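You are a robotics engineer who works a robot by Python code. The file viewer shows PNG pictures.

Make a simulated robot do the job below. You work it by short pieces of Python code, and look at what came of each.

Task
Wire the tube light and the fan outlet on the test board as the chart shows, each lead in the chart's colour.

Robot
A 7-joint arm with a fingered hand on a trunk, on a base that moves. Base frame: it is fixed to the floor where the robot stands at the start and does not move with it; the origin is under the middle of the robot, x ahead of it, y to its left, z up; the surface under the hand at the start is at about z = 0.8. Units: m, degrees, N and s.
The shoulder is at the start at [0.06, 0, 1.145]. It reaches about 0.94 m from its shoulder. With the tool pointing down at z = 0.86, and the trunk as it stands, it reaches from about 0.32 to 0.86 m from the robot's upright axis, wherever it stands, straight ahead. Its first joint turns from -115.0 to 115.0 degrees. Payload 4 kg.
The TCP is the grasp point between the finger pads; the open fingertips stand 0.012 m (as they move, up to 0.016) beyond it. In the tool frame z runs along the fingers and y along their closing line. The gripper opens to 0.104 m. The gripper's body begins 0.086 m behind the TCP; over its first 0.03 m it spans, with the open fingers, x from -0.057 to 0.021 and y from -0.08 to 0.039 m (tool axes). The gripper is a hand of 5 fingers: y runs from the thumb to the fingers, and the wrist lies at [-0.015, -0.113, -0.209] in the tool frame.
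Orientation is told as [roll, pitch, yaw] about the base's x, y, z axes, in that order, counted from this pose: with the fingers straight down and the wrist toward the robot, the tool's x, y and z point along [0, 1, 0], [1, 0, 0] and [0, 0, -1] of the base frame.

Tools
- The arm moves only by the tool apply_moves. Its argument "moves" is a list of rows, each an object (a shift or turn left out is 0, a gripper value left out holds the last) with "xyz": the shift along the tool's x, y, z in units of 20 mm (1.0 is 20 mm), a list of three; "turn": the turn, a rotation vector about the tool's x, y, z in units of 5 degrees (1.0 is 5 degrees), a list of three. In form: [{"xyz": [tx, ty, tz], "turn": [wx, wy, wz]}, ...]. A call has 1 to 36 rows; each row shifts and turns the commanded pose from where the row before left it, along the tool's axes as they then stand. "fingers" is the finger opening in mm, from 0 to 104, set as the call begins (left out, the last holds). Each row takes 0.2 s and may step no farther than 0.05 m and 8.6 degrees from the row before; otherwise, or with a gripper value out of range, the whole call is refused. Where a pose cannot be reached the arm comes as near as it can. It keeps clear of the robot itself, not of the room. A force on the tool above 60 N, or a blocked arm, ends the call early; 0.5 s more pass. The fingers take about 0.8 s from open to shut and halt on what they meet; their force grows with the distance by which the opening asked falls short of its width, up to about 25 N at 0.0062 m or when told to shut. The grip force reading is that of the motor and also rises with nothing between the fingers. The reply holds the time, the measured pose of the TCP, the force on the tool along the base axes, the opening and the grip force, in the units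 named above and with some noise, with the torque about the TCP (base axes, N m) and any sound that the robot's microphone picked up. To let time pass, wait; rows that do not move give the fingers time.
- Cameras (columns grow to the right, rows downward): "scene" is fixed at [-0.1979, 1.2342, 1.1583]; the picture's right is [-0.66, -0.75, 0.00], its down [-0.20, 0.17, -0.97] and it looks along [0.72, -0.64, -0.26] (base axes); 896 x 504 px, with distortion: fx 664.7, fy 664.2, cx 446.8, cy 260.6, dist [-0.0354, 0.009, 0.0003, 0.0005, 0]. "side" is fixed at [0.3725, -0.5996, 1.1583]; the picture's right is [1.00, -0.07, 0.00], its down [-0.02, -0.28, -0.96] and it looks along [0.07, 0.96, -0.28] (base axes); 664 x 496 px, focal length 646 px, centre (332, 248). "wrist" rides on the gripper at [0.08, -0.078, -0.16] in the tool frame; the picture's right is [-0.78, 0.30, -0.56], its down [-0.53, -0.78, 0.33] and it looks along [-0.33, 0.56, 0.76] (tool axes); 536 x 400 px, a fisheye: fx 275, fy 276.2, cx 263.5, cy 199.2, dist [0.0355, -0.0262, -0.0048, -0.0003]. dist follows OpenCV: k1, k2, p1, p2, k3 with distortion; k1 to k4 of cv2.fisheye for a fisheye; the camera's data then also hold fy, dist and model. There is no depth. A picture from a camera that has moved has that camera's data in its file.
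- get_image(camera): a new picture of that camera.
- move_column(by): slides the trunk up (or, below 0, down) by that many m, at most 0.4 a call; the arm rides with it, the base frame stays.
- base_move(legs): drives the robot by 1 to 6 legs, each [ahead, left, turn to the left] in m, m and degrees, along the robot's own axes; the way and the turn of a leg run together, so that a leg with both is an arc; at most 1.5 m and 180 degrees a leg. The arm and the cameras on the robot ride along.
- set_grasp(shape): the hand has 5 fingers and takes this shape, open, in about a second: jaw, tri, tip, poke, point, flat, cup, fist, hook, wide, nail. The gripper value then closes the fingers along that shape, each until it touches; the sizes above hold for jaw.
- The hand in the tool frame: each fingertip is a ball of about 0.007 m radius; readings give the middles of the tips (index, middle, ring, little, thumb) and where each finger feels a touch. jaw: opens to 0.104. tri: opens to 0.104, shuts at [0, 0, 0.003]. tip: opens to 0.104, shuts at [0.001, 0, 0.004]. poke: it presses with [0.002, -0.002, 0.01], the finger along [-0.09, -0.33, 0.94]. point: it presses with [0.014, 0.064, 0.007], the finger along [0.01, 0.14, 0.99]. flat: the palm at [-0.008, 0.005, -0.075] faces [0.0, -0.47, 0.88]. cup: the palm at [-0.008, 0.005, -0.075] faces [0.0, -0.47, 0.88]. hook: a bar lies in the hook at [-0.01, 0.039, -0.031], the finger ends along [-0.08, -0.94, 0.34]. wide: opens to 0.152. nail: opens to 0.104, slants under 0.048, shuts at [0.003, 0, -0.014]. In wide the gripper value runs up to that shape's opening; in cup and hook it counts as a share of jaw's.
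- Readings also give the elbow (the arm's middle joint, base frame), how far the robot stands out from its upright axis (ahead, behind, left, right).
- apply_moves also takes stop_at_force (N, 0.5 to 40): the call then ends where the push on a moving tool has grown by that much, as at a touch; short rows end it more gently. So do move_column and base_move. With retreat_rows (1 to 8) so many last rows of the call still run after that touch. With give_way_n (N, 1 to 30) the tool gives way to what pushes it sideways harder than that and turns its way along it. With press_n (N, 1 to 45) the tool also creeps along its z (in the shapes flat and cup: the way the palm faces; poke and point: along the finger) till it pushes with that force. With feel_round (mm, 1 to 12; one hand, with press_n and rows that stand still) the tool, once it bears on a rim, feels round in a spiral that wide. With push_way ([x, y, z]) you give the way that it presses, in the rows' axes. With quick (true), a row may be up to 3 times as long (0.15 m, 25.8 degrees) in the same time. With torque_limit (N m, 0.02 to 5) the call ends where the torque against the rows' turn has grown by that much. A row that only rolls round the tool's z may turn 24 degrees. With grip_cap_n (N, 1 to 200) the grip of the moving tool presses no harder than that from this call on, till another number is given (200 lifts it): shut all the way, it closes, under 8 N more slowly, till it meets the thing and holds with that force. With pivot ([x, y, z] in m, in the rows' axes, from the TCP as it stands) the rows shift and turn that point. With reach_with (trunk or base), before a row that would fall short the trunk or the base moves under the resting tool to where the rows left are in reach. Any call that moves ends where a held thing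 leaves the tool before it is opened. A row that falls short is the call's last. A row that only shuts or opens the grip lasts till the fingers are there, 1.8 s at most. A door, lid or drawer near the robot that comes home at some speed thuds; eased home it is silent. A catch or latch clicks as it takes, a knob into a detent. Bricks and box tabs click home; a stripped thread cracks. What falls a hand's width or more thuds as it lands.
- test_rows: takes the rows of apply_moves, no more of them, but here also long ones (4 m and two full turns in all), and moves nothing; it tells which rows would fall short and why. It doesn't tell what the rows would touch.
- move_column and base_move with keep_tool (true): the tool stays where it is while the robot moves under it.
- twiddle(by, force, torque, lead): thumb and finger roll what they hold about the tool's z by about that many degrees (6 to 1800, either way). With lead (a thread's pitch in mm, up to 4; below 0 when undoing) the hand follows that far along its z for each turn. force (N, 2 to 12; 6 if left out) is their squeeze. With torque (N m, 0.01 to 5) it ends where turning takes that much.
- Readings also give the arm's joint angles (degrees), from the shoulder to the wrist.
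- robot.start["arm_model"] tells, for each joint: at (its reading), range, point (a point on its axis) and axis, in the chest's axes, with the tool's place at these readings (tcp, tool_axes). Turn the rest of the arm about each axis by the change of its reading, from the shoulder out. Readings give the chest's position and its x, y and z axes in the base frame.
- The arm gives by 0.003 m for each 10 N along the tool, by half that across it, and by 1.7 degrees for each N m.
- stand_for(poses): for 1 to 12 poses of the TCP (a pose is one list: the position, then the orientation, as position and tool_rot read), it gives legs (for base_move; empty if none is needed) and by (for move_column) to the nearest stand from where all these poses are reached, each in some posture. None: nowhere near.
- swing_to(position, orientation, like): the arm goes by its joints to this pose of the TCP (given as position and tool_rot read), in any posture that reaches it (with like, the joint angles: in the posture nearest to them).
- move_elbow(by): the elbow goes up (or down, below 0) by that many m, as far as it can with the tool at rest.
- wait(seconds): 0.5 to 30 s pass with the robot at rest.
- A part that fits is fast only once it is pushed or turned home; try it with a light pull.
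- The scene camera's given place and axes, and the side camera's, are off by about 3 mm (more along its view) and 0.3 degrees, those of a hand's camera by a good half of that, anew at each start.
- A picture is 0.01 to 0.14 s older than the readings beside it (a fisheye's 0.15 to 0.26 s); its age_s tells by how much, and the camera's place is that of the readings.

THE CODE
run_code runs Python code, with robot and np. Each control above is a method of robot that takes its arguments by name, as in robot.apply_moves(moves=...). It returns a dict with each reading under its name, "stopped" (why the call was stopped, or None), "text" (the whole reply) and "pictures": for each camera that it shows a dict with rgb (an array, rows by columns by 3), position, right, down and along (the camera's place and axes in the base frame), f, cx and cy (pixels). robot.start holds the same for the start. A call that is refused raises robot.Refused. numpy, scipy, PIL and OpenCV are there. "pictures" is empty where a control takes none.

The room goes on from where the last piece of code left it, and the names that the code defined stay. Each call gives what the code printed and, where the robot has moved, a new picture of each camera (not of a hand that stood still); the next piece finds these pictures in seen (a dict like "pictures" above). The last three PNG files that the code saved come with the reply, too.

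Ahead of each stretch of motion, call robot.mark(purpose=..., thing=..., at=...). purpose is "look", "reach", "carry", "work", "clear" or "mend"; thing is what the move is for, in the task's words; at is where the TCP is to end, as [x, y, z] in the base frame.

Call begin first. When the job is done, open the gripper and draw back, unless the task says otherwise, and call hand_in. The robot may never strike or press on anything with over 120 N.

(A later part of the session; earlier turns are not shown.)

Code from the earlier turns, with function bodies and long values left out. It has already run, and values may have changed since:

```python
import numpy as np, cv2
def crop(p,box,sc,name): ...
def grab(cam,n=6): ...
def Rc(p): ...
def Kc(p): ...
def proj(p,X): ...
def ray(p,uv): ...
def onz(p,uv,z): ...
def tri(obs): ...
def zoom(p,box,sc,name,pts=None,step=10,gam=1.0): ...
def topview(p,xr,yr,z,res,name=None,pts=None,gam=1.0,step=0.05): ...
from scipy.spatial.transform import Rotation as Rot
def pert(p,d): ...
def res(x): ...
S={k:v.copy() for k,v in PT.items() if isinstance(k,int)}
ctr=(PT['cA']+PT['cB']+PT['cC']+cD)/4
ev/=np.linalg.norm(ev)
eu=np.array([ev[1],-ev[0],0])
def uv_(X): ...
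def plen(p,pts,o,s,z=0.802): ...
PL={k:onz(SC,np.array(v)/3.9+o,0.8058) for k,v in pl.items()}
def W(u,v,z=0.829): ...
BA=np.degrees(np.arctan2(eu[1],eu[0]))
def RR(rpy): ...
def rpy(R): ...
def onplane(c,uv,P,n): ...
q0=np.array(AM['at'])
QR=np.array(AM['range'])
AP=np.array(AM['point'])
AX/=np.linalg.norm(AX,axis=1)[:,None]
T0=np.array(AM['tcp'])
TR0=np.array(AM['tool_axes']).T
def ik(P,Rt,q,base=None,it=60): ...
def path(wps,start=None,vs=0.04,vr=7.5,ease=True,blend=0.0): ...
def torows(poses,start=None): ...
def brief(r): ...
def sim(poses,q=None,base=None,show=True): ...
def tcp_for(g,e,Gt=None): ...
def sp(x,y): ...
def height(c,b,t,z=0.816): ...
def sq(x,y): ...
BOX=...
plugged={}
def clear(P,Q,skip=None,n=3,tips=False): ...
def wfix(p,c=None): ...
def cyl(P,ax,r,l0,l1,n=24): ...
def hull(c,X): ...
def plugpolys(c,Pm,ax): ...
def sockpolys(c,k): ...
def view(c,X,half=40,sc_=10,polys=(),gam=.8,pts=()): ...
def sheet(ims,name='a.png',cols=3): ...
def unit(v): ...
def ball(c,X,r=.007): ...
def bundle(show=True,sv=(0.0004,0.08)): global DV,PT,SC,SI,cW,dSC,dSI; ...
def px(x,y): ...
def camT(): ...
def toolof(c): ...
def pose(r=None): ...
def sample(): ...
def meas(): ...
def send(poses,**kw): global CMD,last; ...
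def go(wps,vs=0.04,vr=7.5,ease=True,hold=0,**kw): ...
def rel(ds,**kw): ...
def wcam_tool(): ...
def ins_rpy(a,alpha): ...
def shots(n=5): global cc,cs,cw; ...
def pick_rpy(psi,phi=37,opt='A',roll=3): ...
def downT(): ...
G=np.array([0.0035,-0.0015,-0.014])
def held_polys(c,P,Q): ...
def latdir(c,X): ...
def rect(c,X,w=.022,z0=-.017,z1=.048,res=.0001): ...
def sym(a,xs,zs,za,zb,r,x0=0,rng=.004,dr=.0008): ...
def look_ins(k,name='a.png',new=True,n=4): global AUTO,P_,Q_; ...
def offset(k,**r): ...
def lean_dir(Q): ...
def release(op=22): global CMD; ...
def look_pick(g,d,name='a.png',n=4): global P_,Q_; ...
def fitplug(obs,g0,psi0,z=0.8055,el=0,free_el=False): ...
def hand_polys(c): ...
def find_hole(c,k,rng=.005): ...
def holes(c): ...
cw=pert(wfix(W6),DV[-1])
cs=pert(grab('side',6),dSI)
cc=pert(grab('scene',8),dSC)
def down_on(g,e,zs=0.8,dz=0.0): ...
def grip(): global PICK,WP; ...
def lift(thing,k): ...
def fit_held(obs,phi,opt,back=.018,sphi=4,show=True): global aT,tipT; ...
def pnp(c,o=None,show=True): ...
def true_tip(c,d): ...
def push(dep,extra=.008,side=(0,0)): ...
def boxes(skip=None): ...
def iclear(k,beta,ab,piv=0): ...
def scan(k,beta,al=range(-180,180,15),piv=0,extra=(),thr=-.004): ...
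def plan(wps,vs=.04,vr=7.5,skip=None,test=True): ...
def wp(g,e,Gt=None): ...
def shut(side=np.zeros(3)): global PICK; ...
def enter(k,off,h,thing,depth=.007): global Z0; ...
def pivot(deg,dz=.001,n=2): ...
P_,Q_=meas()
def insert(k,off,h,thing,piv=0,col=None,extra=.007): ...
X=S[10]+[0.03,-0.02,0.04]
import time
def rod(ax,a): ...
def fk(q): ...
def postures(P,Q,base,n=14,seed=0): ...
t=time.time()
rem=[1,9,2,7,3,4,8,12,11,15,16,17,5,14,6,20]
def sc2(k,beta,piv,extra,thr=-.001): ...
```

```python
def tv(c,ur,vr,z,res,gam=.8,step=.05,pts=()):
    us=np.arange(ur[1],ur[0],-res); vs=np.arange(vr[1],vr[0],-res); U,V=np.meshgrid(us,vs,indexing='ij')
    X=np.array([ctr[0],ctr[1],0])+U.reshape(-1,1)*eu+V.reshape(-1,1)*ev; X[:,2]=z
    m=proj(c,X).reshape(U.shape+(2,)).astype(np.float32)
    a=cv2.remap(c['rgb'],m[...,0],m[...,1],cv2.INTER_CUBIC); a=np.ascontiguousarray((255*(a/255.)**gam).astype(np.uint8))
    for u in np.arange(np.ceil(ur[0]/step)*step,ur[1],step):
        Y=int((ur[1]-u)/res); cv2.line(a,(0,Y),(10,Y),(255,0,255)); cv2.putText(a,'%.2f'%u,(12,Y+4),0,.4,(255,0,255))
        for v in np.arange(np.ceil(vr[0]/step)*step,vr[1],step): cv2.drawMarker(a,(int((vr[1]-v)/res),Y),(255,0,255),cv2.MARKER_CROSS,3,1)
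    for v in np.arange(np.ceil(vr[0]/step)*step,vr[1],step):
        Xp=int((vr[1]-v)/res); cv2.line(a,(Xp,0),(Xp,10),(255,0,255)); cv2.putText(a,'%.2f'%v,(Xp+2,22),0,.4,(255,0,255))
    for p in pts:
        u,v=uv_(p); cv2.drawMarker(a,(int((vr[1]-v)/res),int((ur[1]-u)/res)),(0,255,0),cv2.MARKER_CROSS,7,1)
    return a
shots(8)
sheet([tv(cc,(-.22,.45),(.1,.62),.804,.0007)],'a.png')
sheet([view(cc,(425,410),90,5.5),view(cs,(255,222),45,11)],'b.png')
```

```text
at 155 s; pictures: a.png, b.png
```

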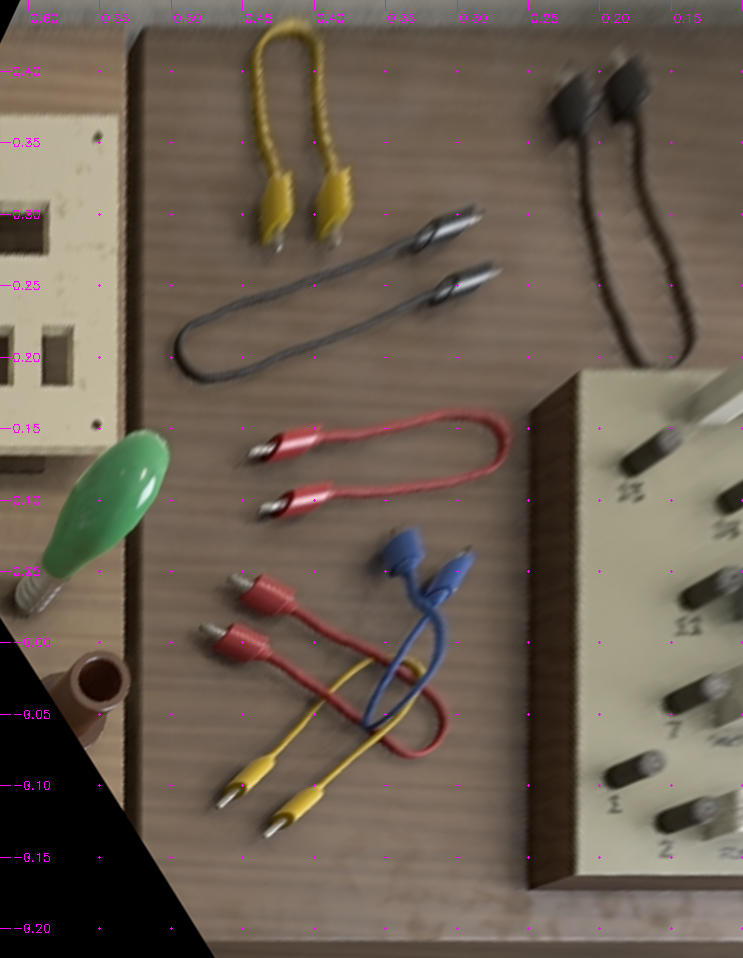

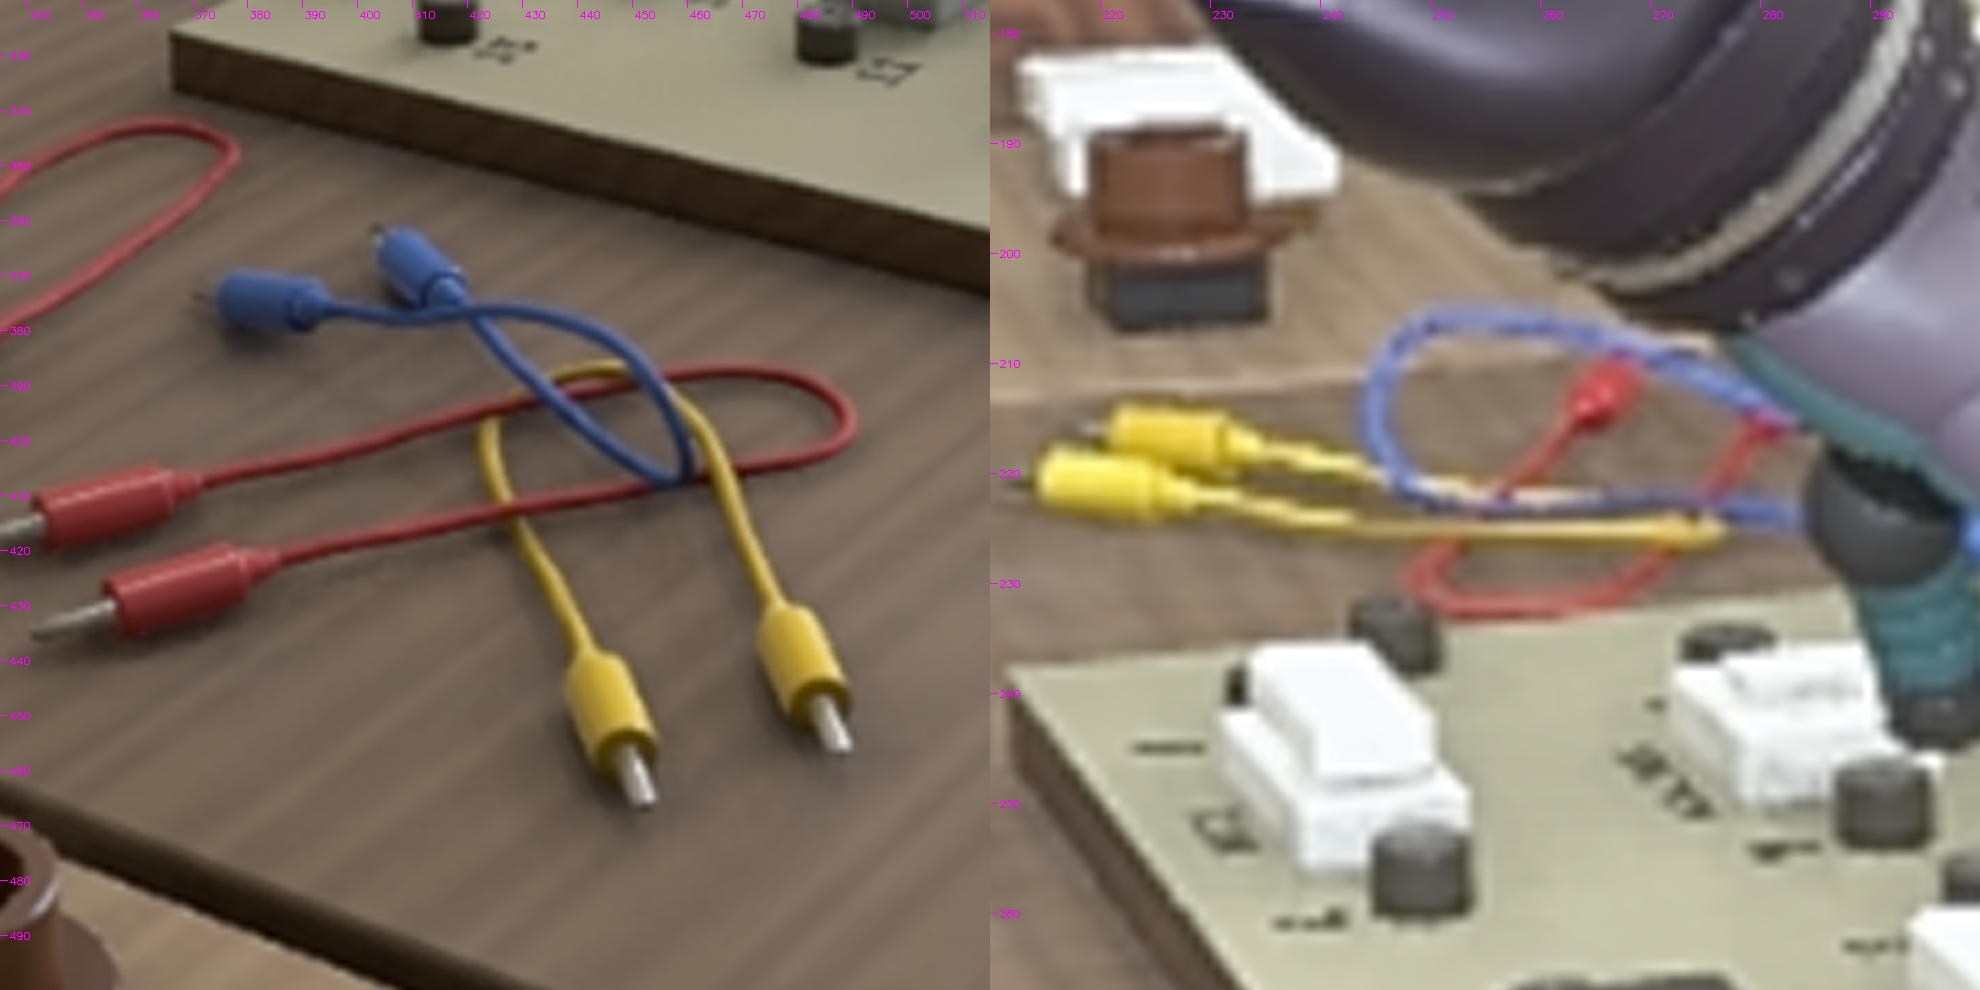

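```python
def seqsim(seq,bu,bv,hd=BA,z=1.15,q=None,verbose=True):
    b=W(bu,bv,0); base=(b[0],b[1],hd,z); q=np.array([12.3,78.4,63.7,121.2,32.5,-60.6,-32.6]) if q is None else q
    x,Rm,_,_=fk(q); CA=Rot.from_euler('z',hd,degrees=True).as_matrix(); cur=(CA@x+[b[0],b[1],z],CA@Rm); out=[]
    for nm,g,e in seq:
        ps=path([wp(g,e)],start=cur,vs=.06,vr=12); mm=999; worst=0
        for P,Q in ps:
            q,er,pts=ik(P,Q,q,base); worst=max(worst,er); mm=min(mm,np.min(np.r_[q-QR[:,0],QR[:,1]-q]))
        cur=ps[-1]; out.append('%s m%.0f%s'%(nm,mm,' ERR%.3f'%worst if worst>.002 else ''))
        if verbose: print(nm,q.round(0),'margin %.0f err %.3f'%(mm,worst),'elbow',np.round(uv_(pts[3]),2),pts[3][2].round(2))
    if not verbose: print((bu,bv,z),' | '.join(out))
    return q
def A_(u,v,pb,ph=27): return (W(u,v,.8085),[ph,0,pb-90+BA])
def B_(u,v,pb,ph=50): return (W(u,v,.8085),[-ph,0,pb+90+BA])
def I_(k,be,ab): return (S[k]+[0,0,.03],[be,0,ab+BA])
seq=[('B2',*A_(.05,.35,25,40)),('16',*I_(16,-50,30)),('B2b',*A_(.02,.31,90)),('17',*I_(17,-65,50)),('R3',*A_(.0,.45,64)),('3',*I_(3,-65,15)),('R3b',*A_(-.08,.31,80)),('4',*I_(4,-65,10)),('Y3',*A_(-.1,.44,133)),('8',*I_(8,-65,20)),('Y3b',*A_(-.06,.3,90)),('12',*I_(12,-65,10)),('R2',*A_(.1,.41,102)),('1',*I_(1,-65,20)),('R2b',*A_(-.02,.42,70)),('9',*I_(9,-65,20))]
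for bv in (.1,.25,.4,.5):
    for bu in (-.56,-.64): seqsim(seq,bu,bv,verbose=False)
seqsim(seq,-.58,.35);
for k in (16,17):
    for be,pv in ((-66,0),(-66,8),(-50,0),(-40,0),(40,8)): print(k,be,pv,sc2(k,be,pv,[16]))
```

```text
(-0.56, 0.1, 1.15) B2 m27 | 16 m31 | B2b m54 | 17 m47 | R3 m44 | 3 m11 | R3b m15 | 4 m17 | Y3 m20 | 8 m24 | Y3b m28 | 12 m36 | R2 m39 | 1 m16 | R2b m20 | 9 m30
(-0.64, 0.1, 1.15) B2 m33 | 16 m41 | B2b m49 | 17 m46 | R3 m49 | 3 m21 | R3b m24 | 4 m26 | Y3 m30 | 8 m35 | Y3b m38 | 12 m45 | R2 m27 | 1 m29 | R2b m32 | 9 m43
(-0.56, 0.25, 1.15) B2 m31 | 16 m39 | B2b m51 | 17 m51 | R3 m47 | 3 m21 | R3b m21 | 4 m24 | Y3 m19 | 8 m26 | Y3b m30 | 12 m37 | R2 m48 | 1 m19 | R2b m23 | 9 m32
(-0.64, 0.25, 1.15) B2 m32 | 16 m48 | B2b m47 | 17 m33 | R3 m43 | 3 m32 | R3b m33 | 4 m37 | Y3 m32 | 8 m40 | Y3b m44 | 12 m52 | R2 m9 | 1 m18 | R2b m37 | 9 m46
(-0.56, 0.4, 1.15) B2 m28 | 16 m48 | B2b m57 | 17 m31 | R3 m35 | 3 m29 | R3b m29 | 4 m35 | Y3 m31 | 8 m33 | Y3b m38 | 12 m44 | R2 m56 | 1 m24 | R2b m25 | 9 m39
(-0.64, 0.4, 1.15) B2 m30 | 16 m43 | B2b m52 | 17 m0 | R3 m5 | 3 m41 | R3b m41 | 4 m38 | Y3 m38 | 8 m46 | Y3b m8 | 12 m11 | R2 m0 ERR0.053 | 1 m0 ERR0.026 | R2b m29 | 9 m20
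(-0.56, 0.5, 1.15) B2 m26 | 16 m52 | B2b m53 | 17 m21 | R3 m32 | 3 m36 | R3b m32 | 4 m32 | Y3 m28 | 8 m39 | Y3b m38 | 12 m39 | R2 m65 | 1 m31 | R2b m30 | 9 m44
(-0.64, 0.5, 1.15) B2 m29 | 16 m18 | B2b m33 | 17 m0 | R3 m8 | 3 m46 | R3b m46 | 4 m40 | Y3 m39 | 8 m49 | Y3b m53 | 12 m58 | R2 m39 | 1 m42 | R2b m42 | 9 m40
B2 [ 39.  92.  55. 100.  23. -70.  -8.] margin 30 err 0.000 elbow [-0.25  0.13] 1.14
16 [  43.   69.   33.   93.    8.  -35. -103.] margin 51 err 0.000 elbow [-0.28  0.13] 1.28
B2b [ 50.  77.  43.  92.  56.   2. -91.] margin 59 err 0.000 elbow [-0.3   0.09] 1.23
17 [  75.   97.   65.   83.  -34.  -11. -131.] margin 37 err 0.000 elbow [-0.43  0.01] 1.11
R3 [ 46. 100.  66. 107.  25. -56. -56.] margin 42 err 0.000 elbow [-0.28  0.1 ] 1.09
3 [ 56.  69.  23. 123.  -3. -77. -98.] margin 29 err 0.000 elbow [-0.34  0.08] 1.28
R3b [ 72.  88.  55. 114.  27. -23. -75.] margin 28 err 0.000 elbow [-0.41  0.02] 1.16
4 [ 64.  68.  24. 114.  -6. -67. -98.] margin 33 err 0.000 elbow [-0.38  0.06] 1.28
Y3 [ 41.  75.  40. 100.  16.  20. -75.] margin 29 err 0.000 elbow [-0.27  0.13] 1.24
8 [ 47.  68.  23. 113.   0. -68. -97.] margin 32 err 0.000 elbow [-0.3   0.11] 1.28
Y3b [ 65.  80.  48. 106.  31.  -6. -77.] margin 37 err 0.000 elbow [-0.38  0.04] 1.21
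12 [ 38.  69.  16.  94.  15. -55. -95.] margin 46 err 0.000 elbow [-0.26  0.15] 1.28
R2 [ 17.  73.  16.  72.  68.  24. -79.] margin 56 err 0.000 elbow [-0.2   0.25] 1.25
1 [ 33.  71.  26. 126.  14. -89. -96.] margin 26 err 0.000 elbow [-0.24  0.17] 1.26
R2b [ 53.  97.  63. 110.  25. -47. -60.] margin 27 err 0.000 elbow [-0.31  0.07] 1.11
9 [  58.   70.   27.  108.   -7.  -60. -101.] margin 41 err 0.000 elbow [-0.35  0.07] 1.27
16 -66 0 -170:-1 -140:-0 -130:2 -120:2 -110:4 -100:5 -90:4 -80:2 -70:1 -60:-1 -50:-1 -40:-1 0:-1 10:-0 20:0 30:-0
16 -66 8 -170:-0 -140:2 -130:4 -120:6 -110:8 -100:11 -90:10 -80:7 -70:5 -60:3 -50:2 -40:1 -30:-0 -20:-1 -10:-1 0:0 10:0 20:1 30:3 40:-1 50:5 60:-1 80:7 90:10 100:3 130:9 140:5
16 -50 0 -180:0 -170:0 -160:1 -150:3 -140:4 -130:6 -120:9 -110:12 -100:15 -90:15 -80:12 -70:8 -60:6 -50:5 -40:3 -30:1 -20:1 -10:1 0:1 10:1 20:2 30:3 40:6 50:7 60:10 70:13 80:16 90:19 100:19 110:19 120:17 130:13 140:7 160:2 170:1
16 -40 0 -180:0 -170:0 -160:1 -150:4 -140:6 -130:8 -120:12 -110:16 -100:19 -90:19 -80:17 -70:12 -60:10 -50:7 -40:5 -30:3 -20:3 -10:2 0:1 10:1 20:2 30:4 40:7 50:10 60:13 70:17 80:19 90:19 100:19 110:19 120:19 130:15 140:9 150:5 160:3 170:1
16 40 8 -180:0 -170:1 -160:-0 -150:-1 -40:6 -30:6 -20:2 -10:1 0:1 140:4 150:3 160:1 170:0
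17 -66 0 -170:-1 -70:1 -60:-1
17 -66 8 -170:-0 -70:2 -60:3 -50:2 -40:1 -30:-0 -20:-1 -10:-1 0:0 10:0 40:5 50:5 60:5 140:-1
17 -50 0 -180:0 -170:0 -160:1 -70:2 -60:6 -50:5 -40:3 -30:1 -20:1 -10:1 0:1 10:1 20:2 30:5 40:8 50:11 60:5 140:4 160:2 170:1
17 -40 0 -180:0 -170:0 -160:2 -150:4 -140:2 -70:1 -60:6 -50:7 -40:5 -30:3 -20:3 -10:2 0:1 10:1 20:3 30:8 40:11 50:10 60:4 130:0 140:6 150:5 160:3 170:1
17 40 8 -180:0 140:6 150:3 160:-1 170:-0
at 155 s; pictures: none, as the robot has not moved
```

```python
B1=W(-.57,.28,0); print(B1)
gpre=W(.02,.35,.965); e=[33,0,-48]
wps=[wp(meas()[0]+meas()[1]@G+[.01,-.02,.05],[31,0,-8]),wp(gpre-[B1[0],B1[1],0],e)]
if plan(wps):
    robot.mark(purpose='reach',thing='blue lead for 16-17',at=list(tcp_for(gpre,e)))
    go(wps)
    shots(4)
    sheet([view(cc,(425,390),70,7),view(cs,(275,222),45,11)],'b.png')
```

```text
[-0.1682  0.5518  0.    ]
sim q [ 17.  71.  71. 124.  44. -67. -30.] err 0.0000 margin 28 elbow [ 0.38 -0.1   1.26] wrist [0.31 0.21 1.11]
sim q [ 16.  71.  72. 118.  51. -77. -22.] err 0.0000 margin 29 elbow [ 0.38 -0.09  1.26] wrist [0.34 0.22 1.12]
sim q [ 14.  72.  71. 110.  54. -84. -17.] err 0.0001 margin 31 elbow [ 0.38 -0.08  1.26] wrist [0.38 0.24 1.12]
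9 rows; clearance (0.0824, 'ttip', 'p10')
every row is in reach
t 157.5 stop None pos [0.5476, 0.2384, 0.9533] rot [32.9, 0.0, -48.2] F [0.2, -0.4, 0.6] T [-0.01, -0.02, 0.0] gap 0.0199 gf 0.0 q [14.6, 71.5, 71.8, 110.9, 55.2, -84.0, -17.1]
    joints allow a turn about the tool's z of: [200.0, -300.0]
    off cmd mm [-0.6 -0.9  0.8] deg [-0.07  0.06 -0.21]
at 157 s; pictures: scene, wrist, side, b.png
```

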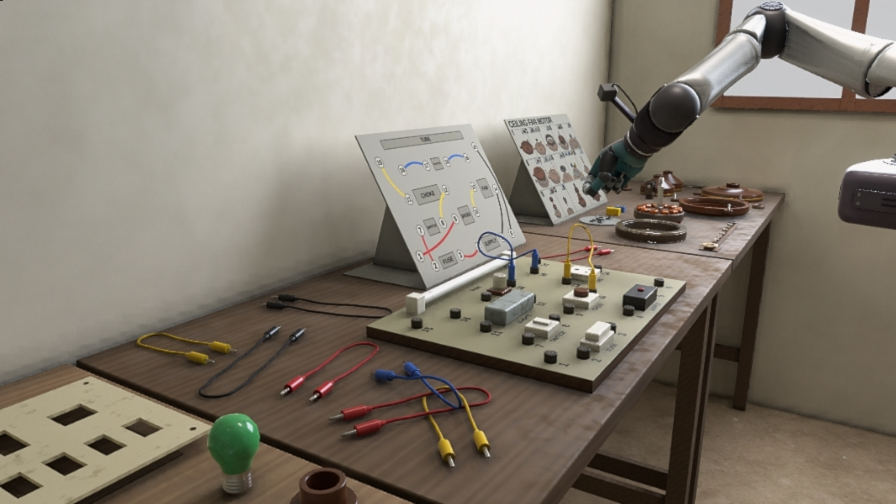

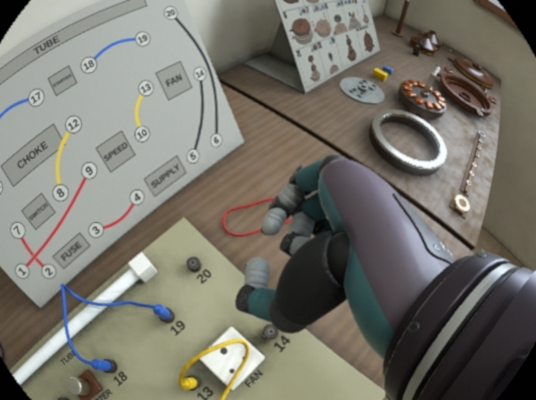

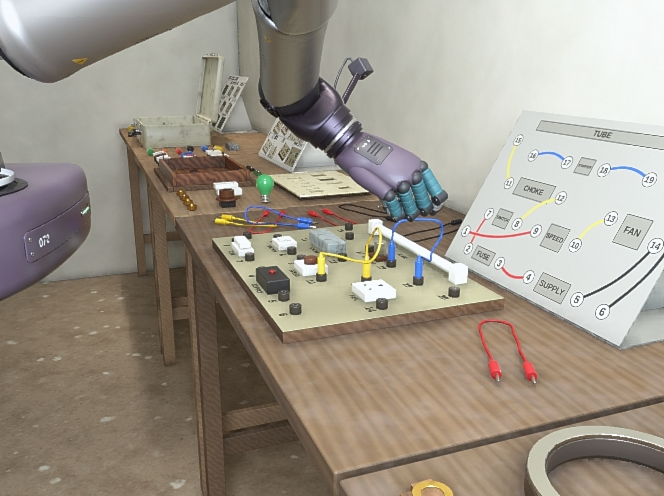

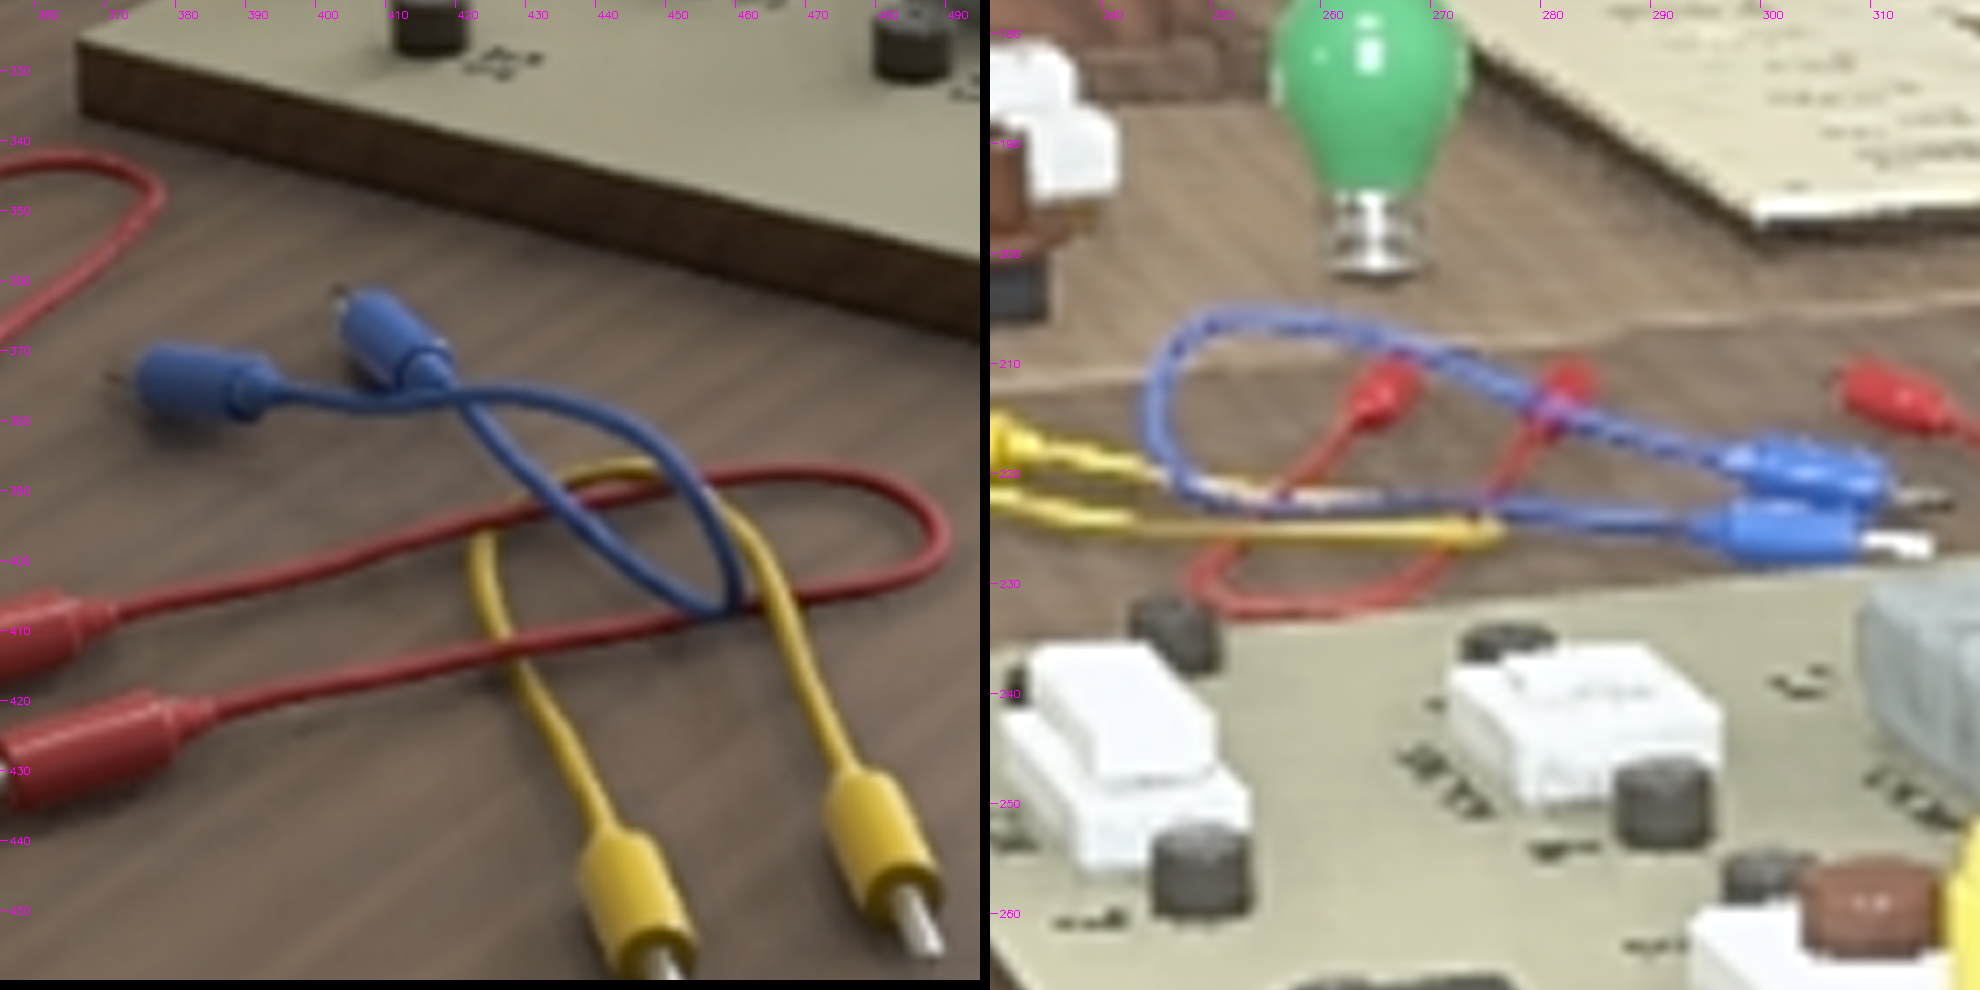

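```python
ma,da,pa=fitplug([(cc,'t',(370.3,374)),(cc,'m',(382.5,374.5)),(cc,'b',(389,376)),(cc,'e',(394,376)),(cs,'t',(317.3,222.3)),(cs,'f',(311,221)),(cs,'b',(300,219)),(cs,'e',(296.5,218.6))],(.419,.792),39,free_el=True)
mb,db,pb=fitplug([(cc,'t',(403.3,361.5)),(cc,'m',(411,368.5)),(cc,'b',(415,372)),(cc,'e',(418,375)),(cs,'t',(315.5,226.7)),(cs,'f',(308.5,226)),(cs,'b',(297.5,225.3)),(cs,'e',(293.5,225))],(.412,.755),-13,free_el=True)
for a,b in (((459,400),(245,214)),((450,385),(252,206.5)),((425,376.5),(266,208)),((445,403),(262,223))):
    X=tri([(cc,a),(cs,b)]); X=X[0] if isinstance(X,tuple) else X; print(np.round(uv_(X),3),X[2].round(3))
last=robot.base_move(legs=[[B1[0],B1[1],0]]); brief(last); CMD=list(meas()); print(last['robot x, y, heading'])
shots(4)
sheet([view(c,ma,h,320/h,plugpolys(c,ma,da)+plugpolys(c,mb,db)) for c,h in ((cw,60),(cs,25),(cc,40))],'a.png')
```

```text
mid [0.416  0.7962 0.807 ] [0.06  0.345] psi 1.7 el 14.8 res [-1.2 -1.2  0.9  0.9  0.5 -0.7 -0.6  0.4  1.   1.5  0.2  1.  -0.5 -0.2 -1.3 -1.3  0.1  0.5]
mid [0.4099 0.7567 0.8055] [0.0426 0.3089] psi -16.9 el 2.4 res [ 0.  -0.2  0.7  0.8  0.4  1.  -0.2  0.   1.  -0.2  1.1 -0.2 -0.1 -1.  -0.1 -1.2 -0.   0.1]
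[-0.069  0.38 ] 0.824
[-0.054  0.377] 0.839
[-0.022  0.373] 0.836
[-0.037  0.36 ] 0.804
t 161.1 stop None pos [0.3784, 0.7954, 0.9534] rot [33.0, 0.0, -47.9] F [0.1, -0.3, -0.5] T [0.01, -0.02, 0.03] gap 0.0199 gf 0.0 q [14.6, 71.5, 71.8, 110.9, 55.2, -84.1, -17.0]
[-0.1723, 0.5512, 0.3]
at 161 s; pictures: scene, wrist, side, a.png
```

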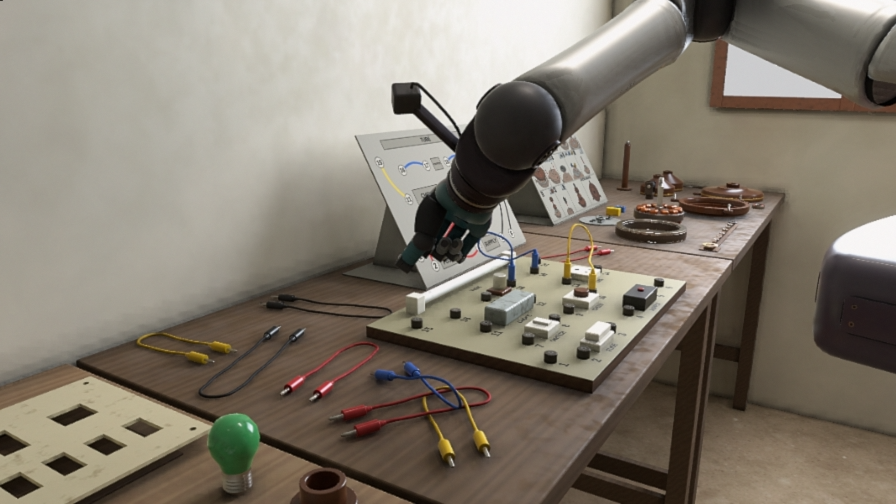

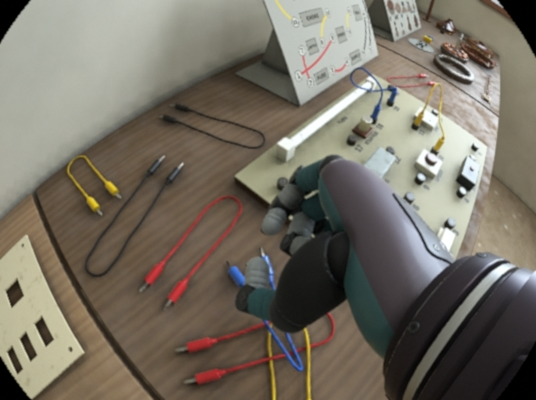

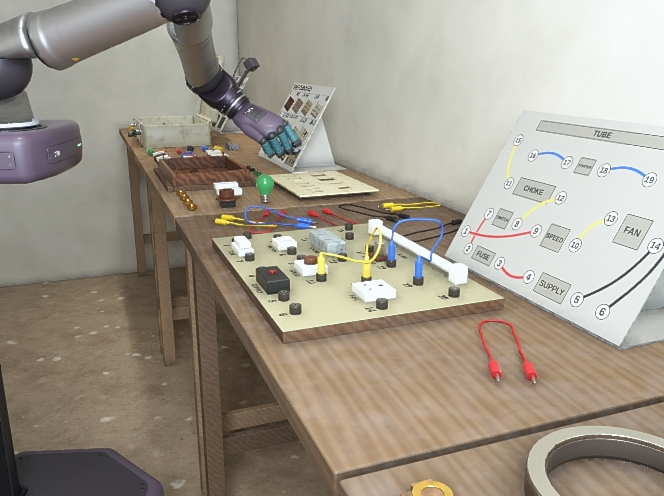

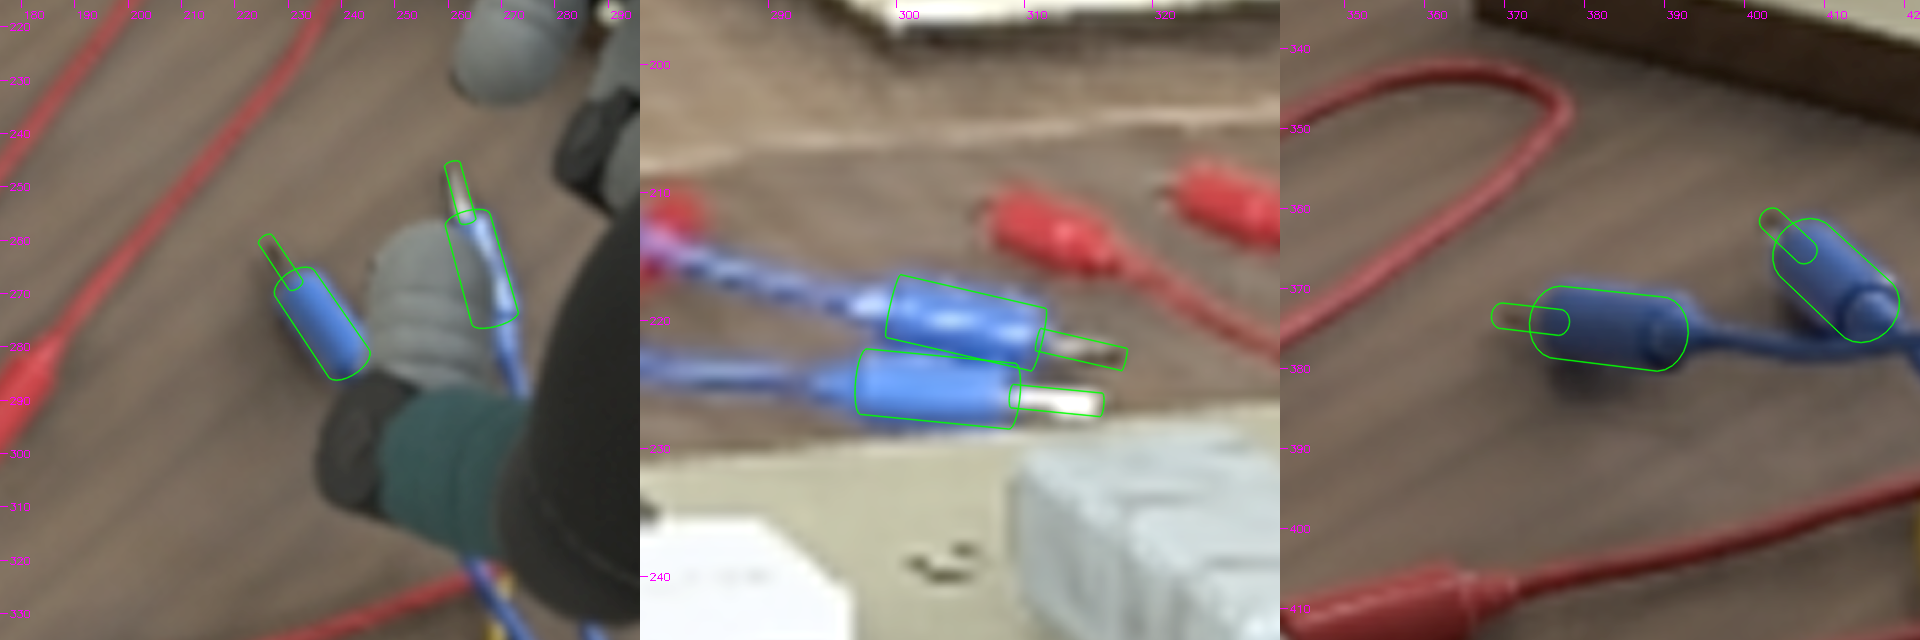

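```python
ma,da,pa=fitplug([(cc,'t',(370.3,374)),(cc,'m',(382.5,374.5)),(cc,'b',(389,376)),(cc,'e',(394,376)),(cs,'t',(317.3,222.3)),(cs,'f',(311,221)),(cs,'b',(300,219)),(cs,'e',(296.5,218.6)),(cw,'t',(226,259.5)),(cw,'f',(230.8,267.3)),(cw,'b',(241.5,283))],(.416,.796),2,free_el=True)
e=pick_rpy(pa,22,'A',0); g=ma-da*.003+RR(e)[:,1]*(-.0015); print(e,g)
g1=np.r_[g[:2],.8085+.02]
wps=[wp(g1+[0,0,.045],[24,0,e[2]+5]),wp(g1,e)]
if plan(wps,vs=.035):
    robot.mark(purpose='reach',thing='blue lead for 16-17',at=list(tcp_for(np.r_[g[:2],.81],e)))
    go(wps,vs=.035,fingers=18)
    look_pick(ma,da)
```

```text
mid [0.4162 0.7961 0.807 ] [0.0601 0.3448] psi 1.6 el 14.7 res [-1.2 -1.4  0.9  0.8  0.5 -0.7 -0.6  0.4  1.1  1.5  0.3  1.  -0.3 -0.2 -1.2 -1.2 -0.2  0.3  0.5  0.8 -0.2 -0.1  0.1  0.5]
[22, 0, np.float64(-88.40596691748198)] [0.4132 0.7975 0.8078]
sim q [  5.  77.  70.  96.  63. -94. -12.] err 0.0000 margin 21 elbow [0.23 0.52 1.23] wrist [0.25 0.85 1.1 ]
sim q [  -5.   88.   67.   75.   70. -100.   -6.] err 0.0000 margin 15 elbow [0.24 0.58 1.16] wrist [0.31 0.9  1.03]
sim q [  -7.   91.   66.   70.   70. -100.   -5.] err 0.0002 margin 15 elbow [0.24 0.59 1.14] wrist [0.32 0.91 1.  ]
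8 rows; clearance (0.0214, 'ttip', 'table')
every row is in reach
t 163.2 stop None pos [0.416, 0.7954, 0.8143] rot [22.4, 0.1, -88.4] F [0.3, 0.4, 0.1] T [-0.01, -0.04, 0.03] gap 0.0199 gf 0.0 q [-6.5, 90.6, 65.5, 70.6, 70.4, -99.3, -4.8]
    joints allow a turn about the tool's z of: [160.0, -330.0]
    off cmd mm [ 1.1 -0.7 -0.4] deg [ 0.06 -0.34  0.03]
at 163 s; pictures: scene, wrist, side, a.png
```

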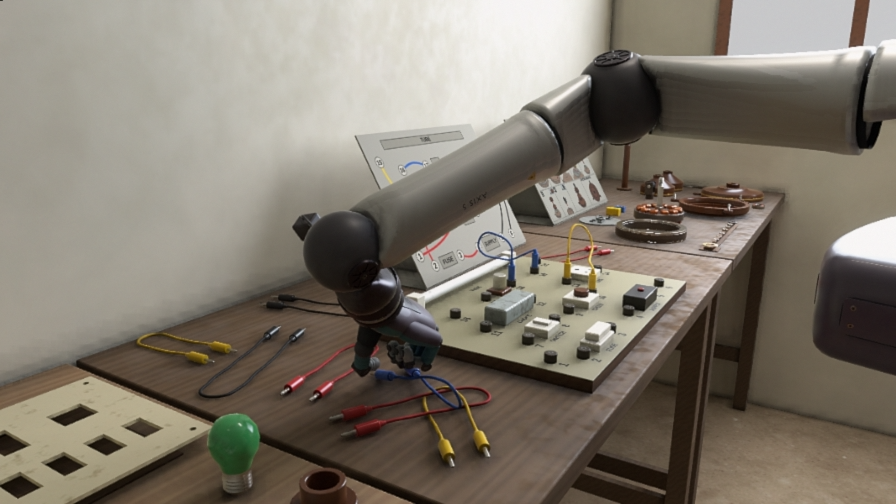

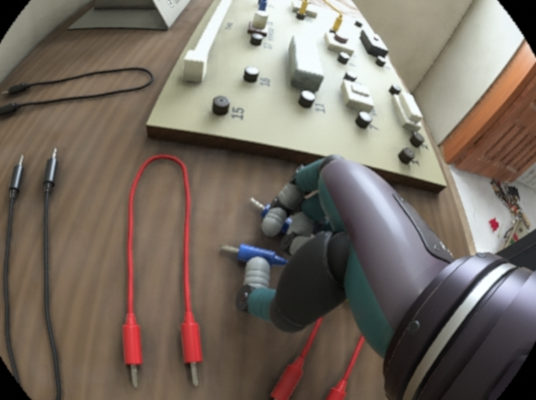

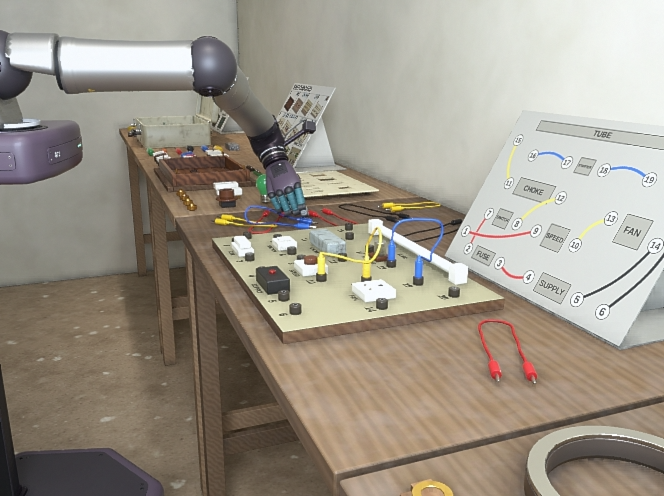

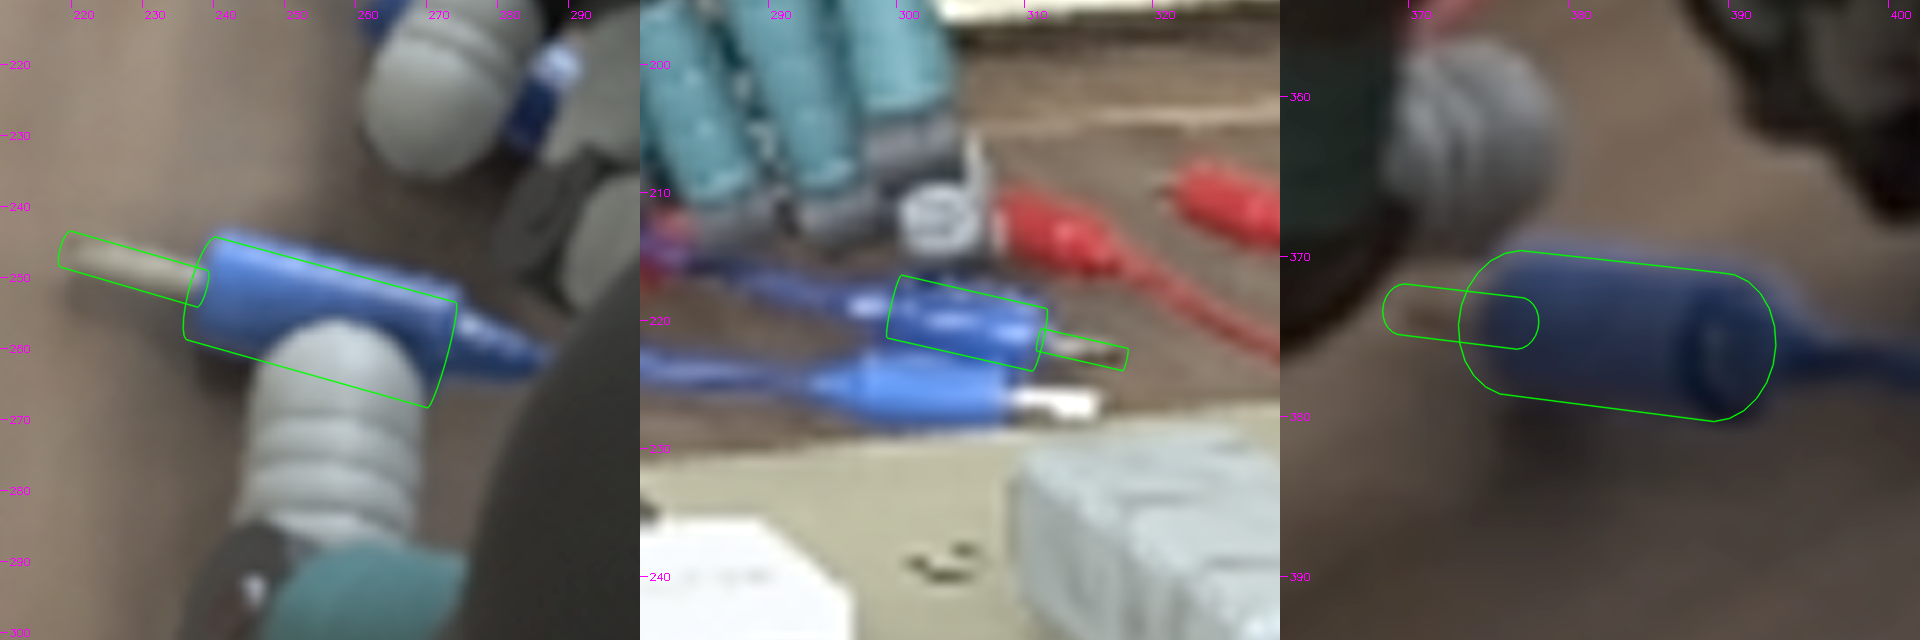

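```python
down_on(g,e,dz=.002)
look_pick(ma,da); print('G',P_+Q_@G)
```

```text
t 164.6 stop None pos [0.4153, 0.7969, 0.7978] rot [22.0, 0.0, -88.3] F [0.6, 1.7, 4.6] T [-0.22, 0.02, -0.04] gap 0.0176 gf 0.1 q [-7.3, 92.1, 64.7, 69.1, 70.0, -98.2, -4.7]
    touch: [[-0.0028, 0.0354, -0.0133], -, -, -, -]
    joints allow a turn about the tool's z of: [150.0, -330.0]
    off cmd mm [0.2 0.9 1.2] deg [-0.01  0.04  0.15]
G [0.4136 0.7984 0.8118]
at 165 s; pictures: scene, wrist, side, a.png
```

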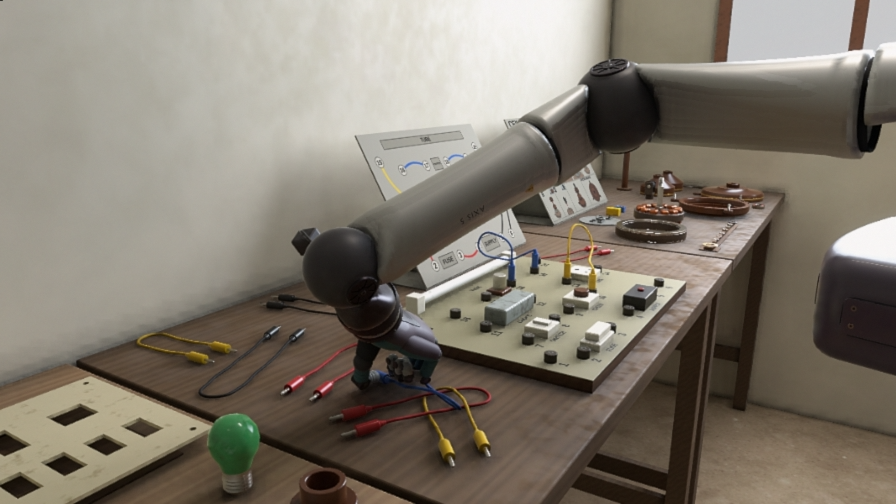

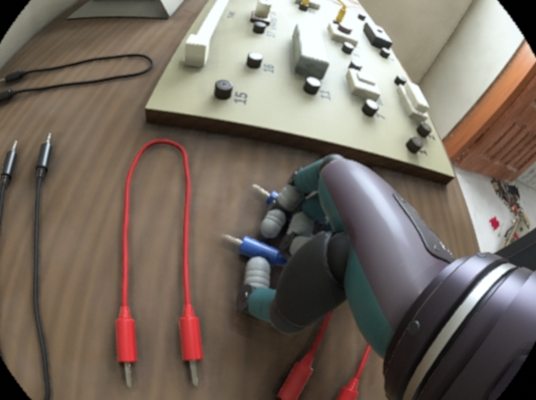

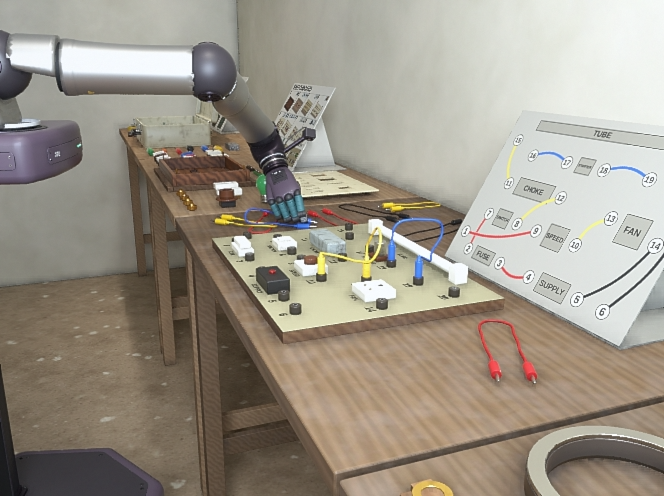

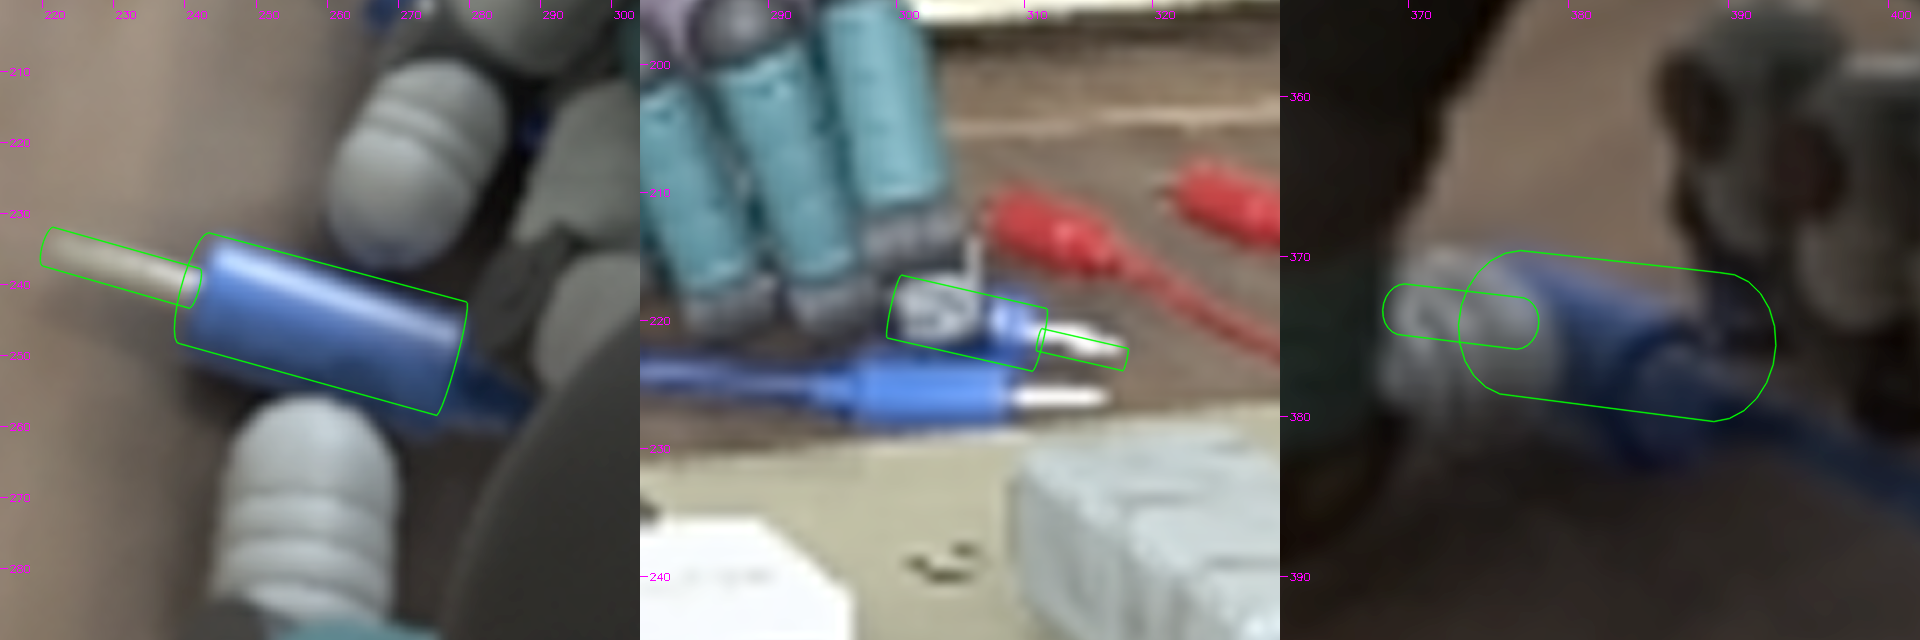

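```python
ma,da,pa=fitplug([(cw,'t',(220.5,234.7)),(cw,'f',(241.5,241.8)),(cw,'b',(276.5,253.5)),(cs,'t',(317.6,222)),(cs,'f',(310.8,221))],(.416,.796),2)
e=pick_rpy(pa,26.5,'A',0); g=ma-da*.0035+RR(e)[:,1]*(-.004); print(g,e)
go([wp(np.r_[g[:2],.8112],e),wp(np.r_[g[:2],.8092],e)],vs=.003,vr=2.5,stop_at_force=6)
print(last['text'])
```

```text
mid [0.4152 0.7968 0.805 ] [0.0594 0.3457] psi 4.4 el 0.4 res [-0.2 -0.4  0.1 -0.1  0.6  0.2  0.4 -2.7  0.2 -0.3 -1.2  0.8]
[0.4114 0.8005 0.805 ] [26.5, 0, np.float64(-85.58788068848648)]
t 166.7 stop None pos [0.4146, 0.7996, 0.7973] rot [26.2, 0.0, -85.7] F [0.6, 0.3, -0.5] T [0.0, 0.0, 0.01] gap 0.0189 gf 0.0 q [-6.9, 91.8, 62.9, 72.8, 66.5, -96.6, -1.0]
    joints allow a turn about the tool's z of: [140.0, -340.0]
    off cmd mm [ 0.4 -0.6  1.1] deg [-0.1   0.4  -0.09]
t: 166.7
position: [0.4146, 0.7996, 0.7973]
tool_rot: [26.2, 0.0, -85.7]
wrist_force: [0.6, 0.3, -0.5]
wrist_torque: [0.0, 0.0, 0.01]
finger_gap: 0.0189
grasp_force: 0.0
shape: nail
fingertips: [[0.003, 0.0173, -0.0138], [-0.0095, -0.0042, -0.0465], [-0.0244, -0.0071, -0.0548], [-0.0358, -0.0084, -0.062], [0.0018, -0.0172, -0.0144]]
joint angles: [-6.9, 91.8, 62.9, 72.8, 66.5, -96.6, -1.0]
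elbow: [0.2379, 0.5969, 1.1335]
joints allow a turn about the tool's z of: [140.0, -340.0]
trunk travel left (down, up): [-0.727, 0.263]
robot x, y, heading: [-0.1724, 0.5513, 0.3]
stands out: [0.591, 0.276, 0.406, 0.276]
chest position: [-0.1668, 0.5524, 1.1458]
chest axes: [[1.0, 0.0045, -0.0019], [-0.0045, 1.0, -0.0015], [0.0019, 0.0015, 1.0]]
at 167 s; pictures: scene, wrist, side
```

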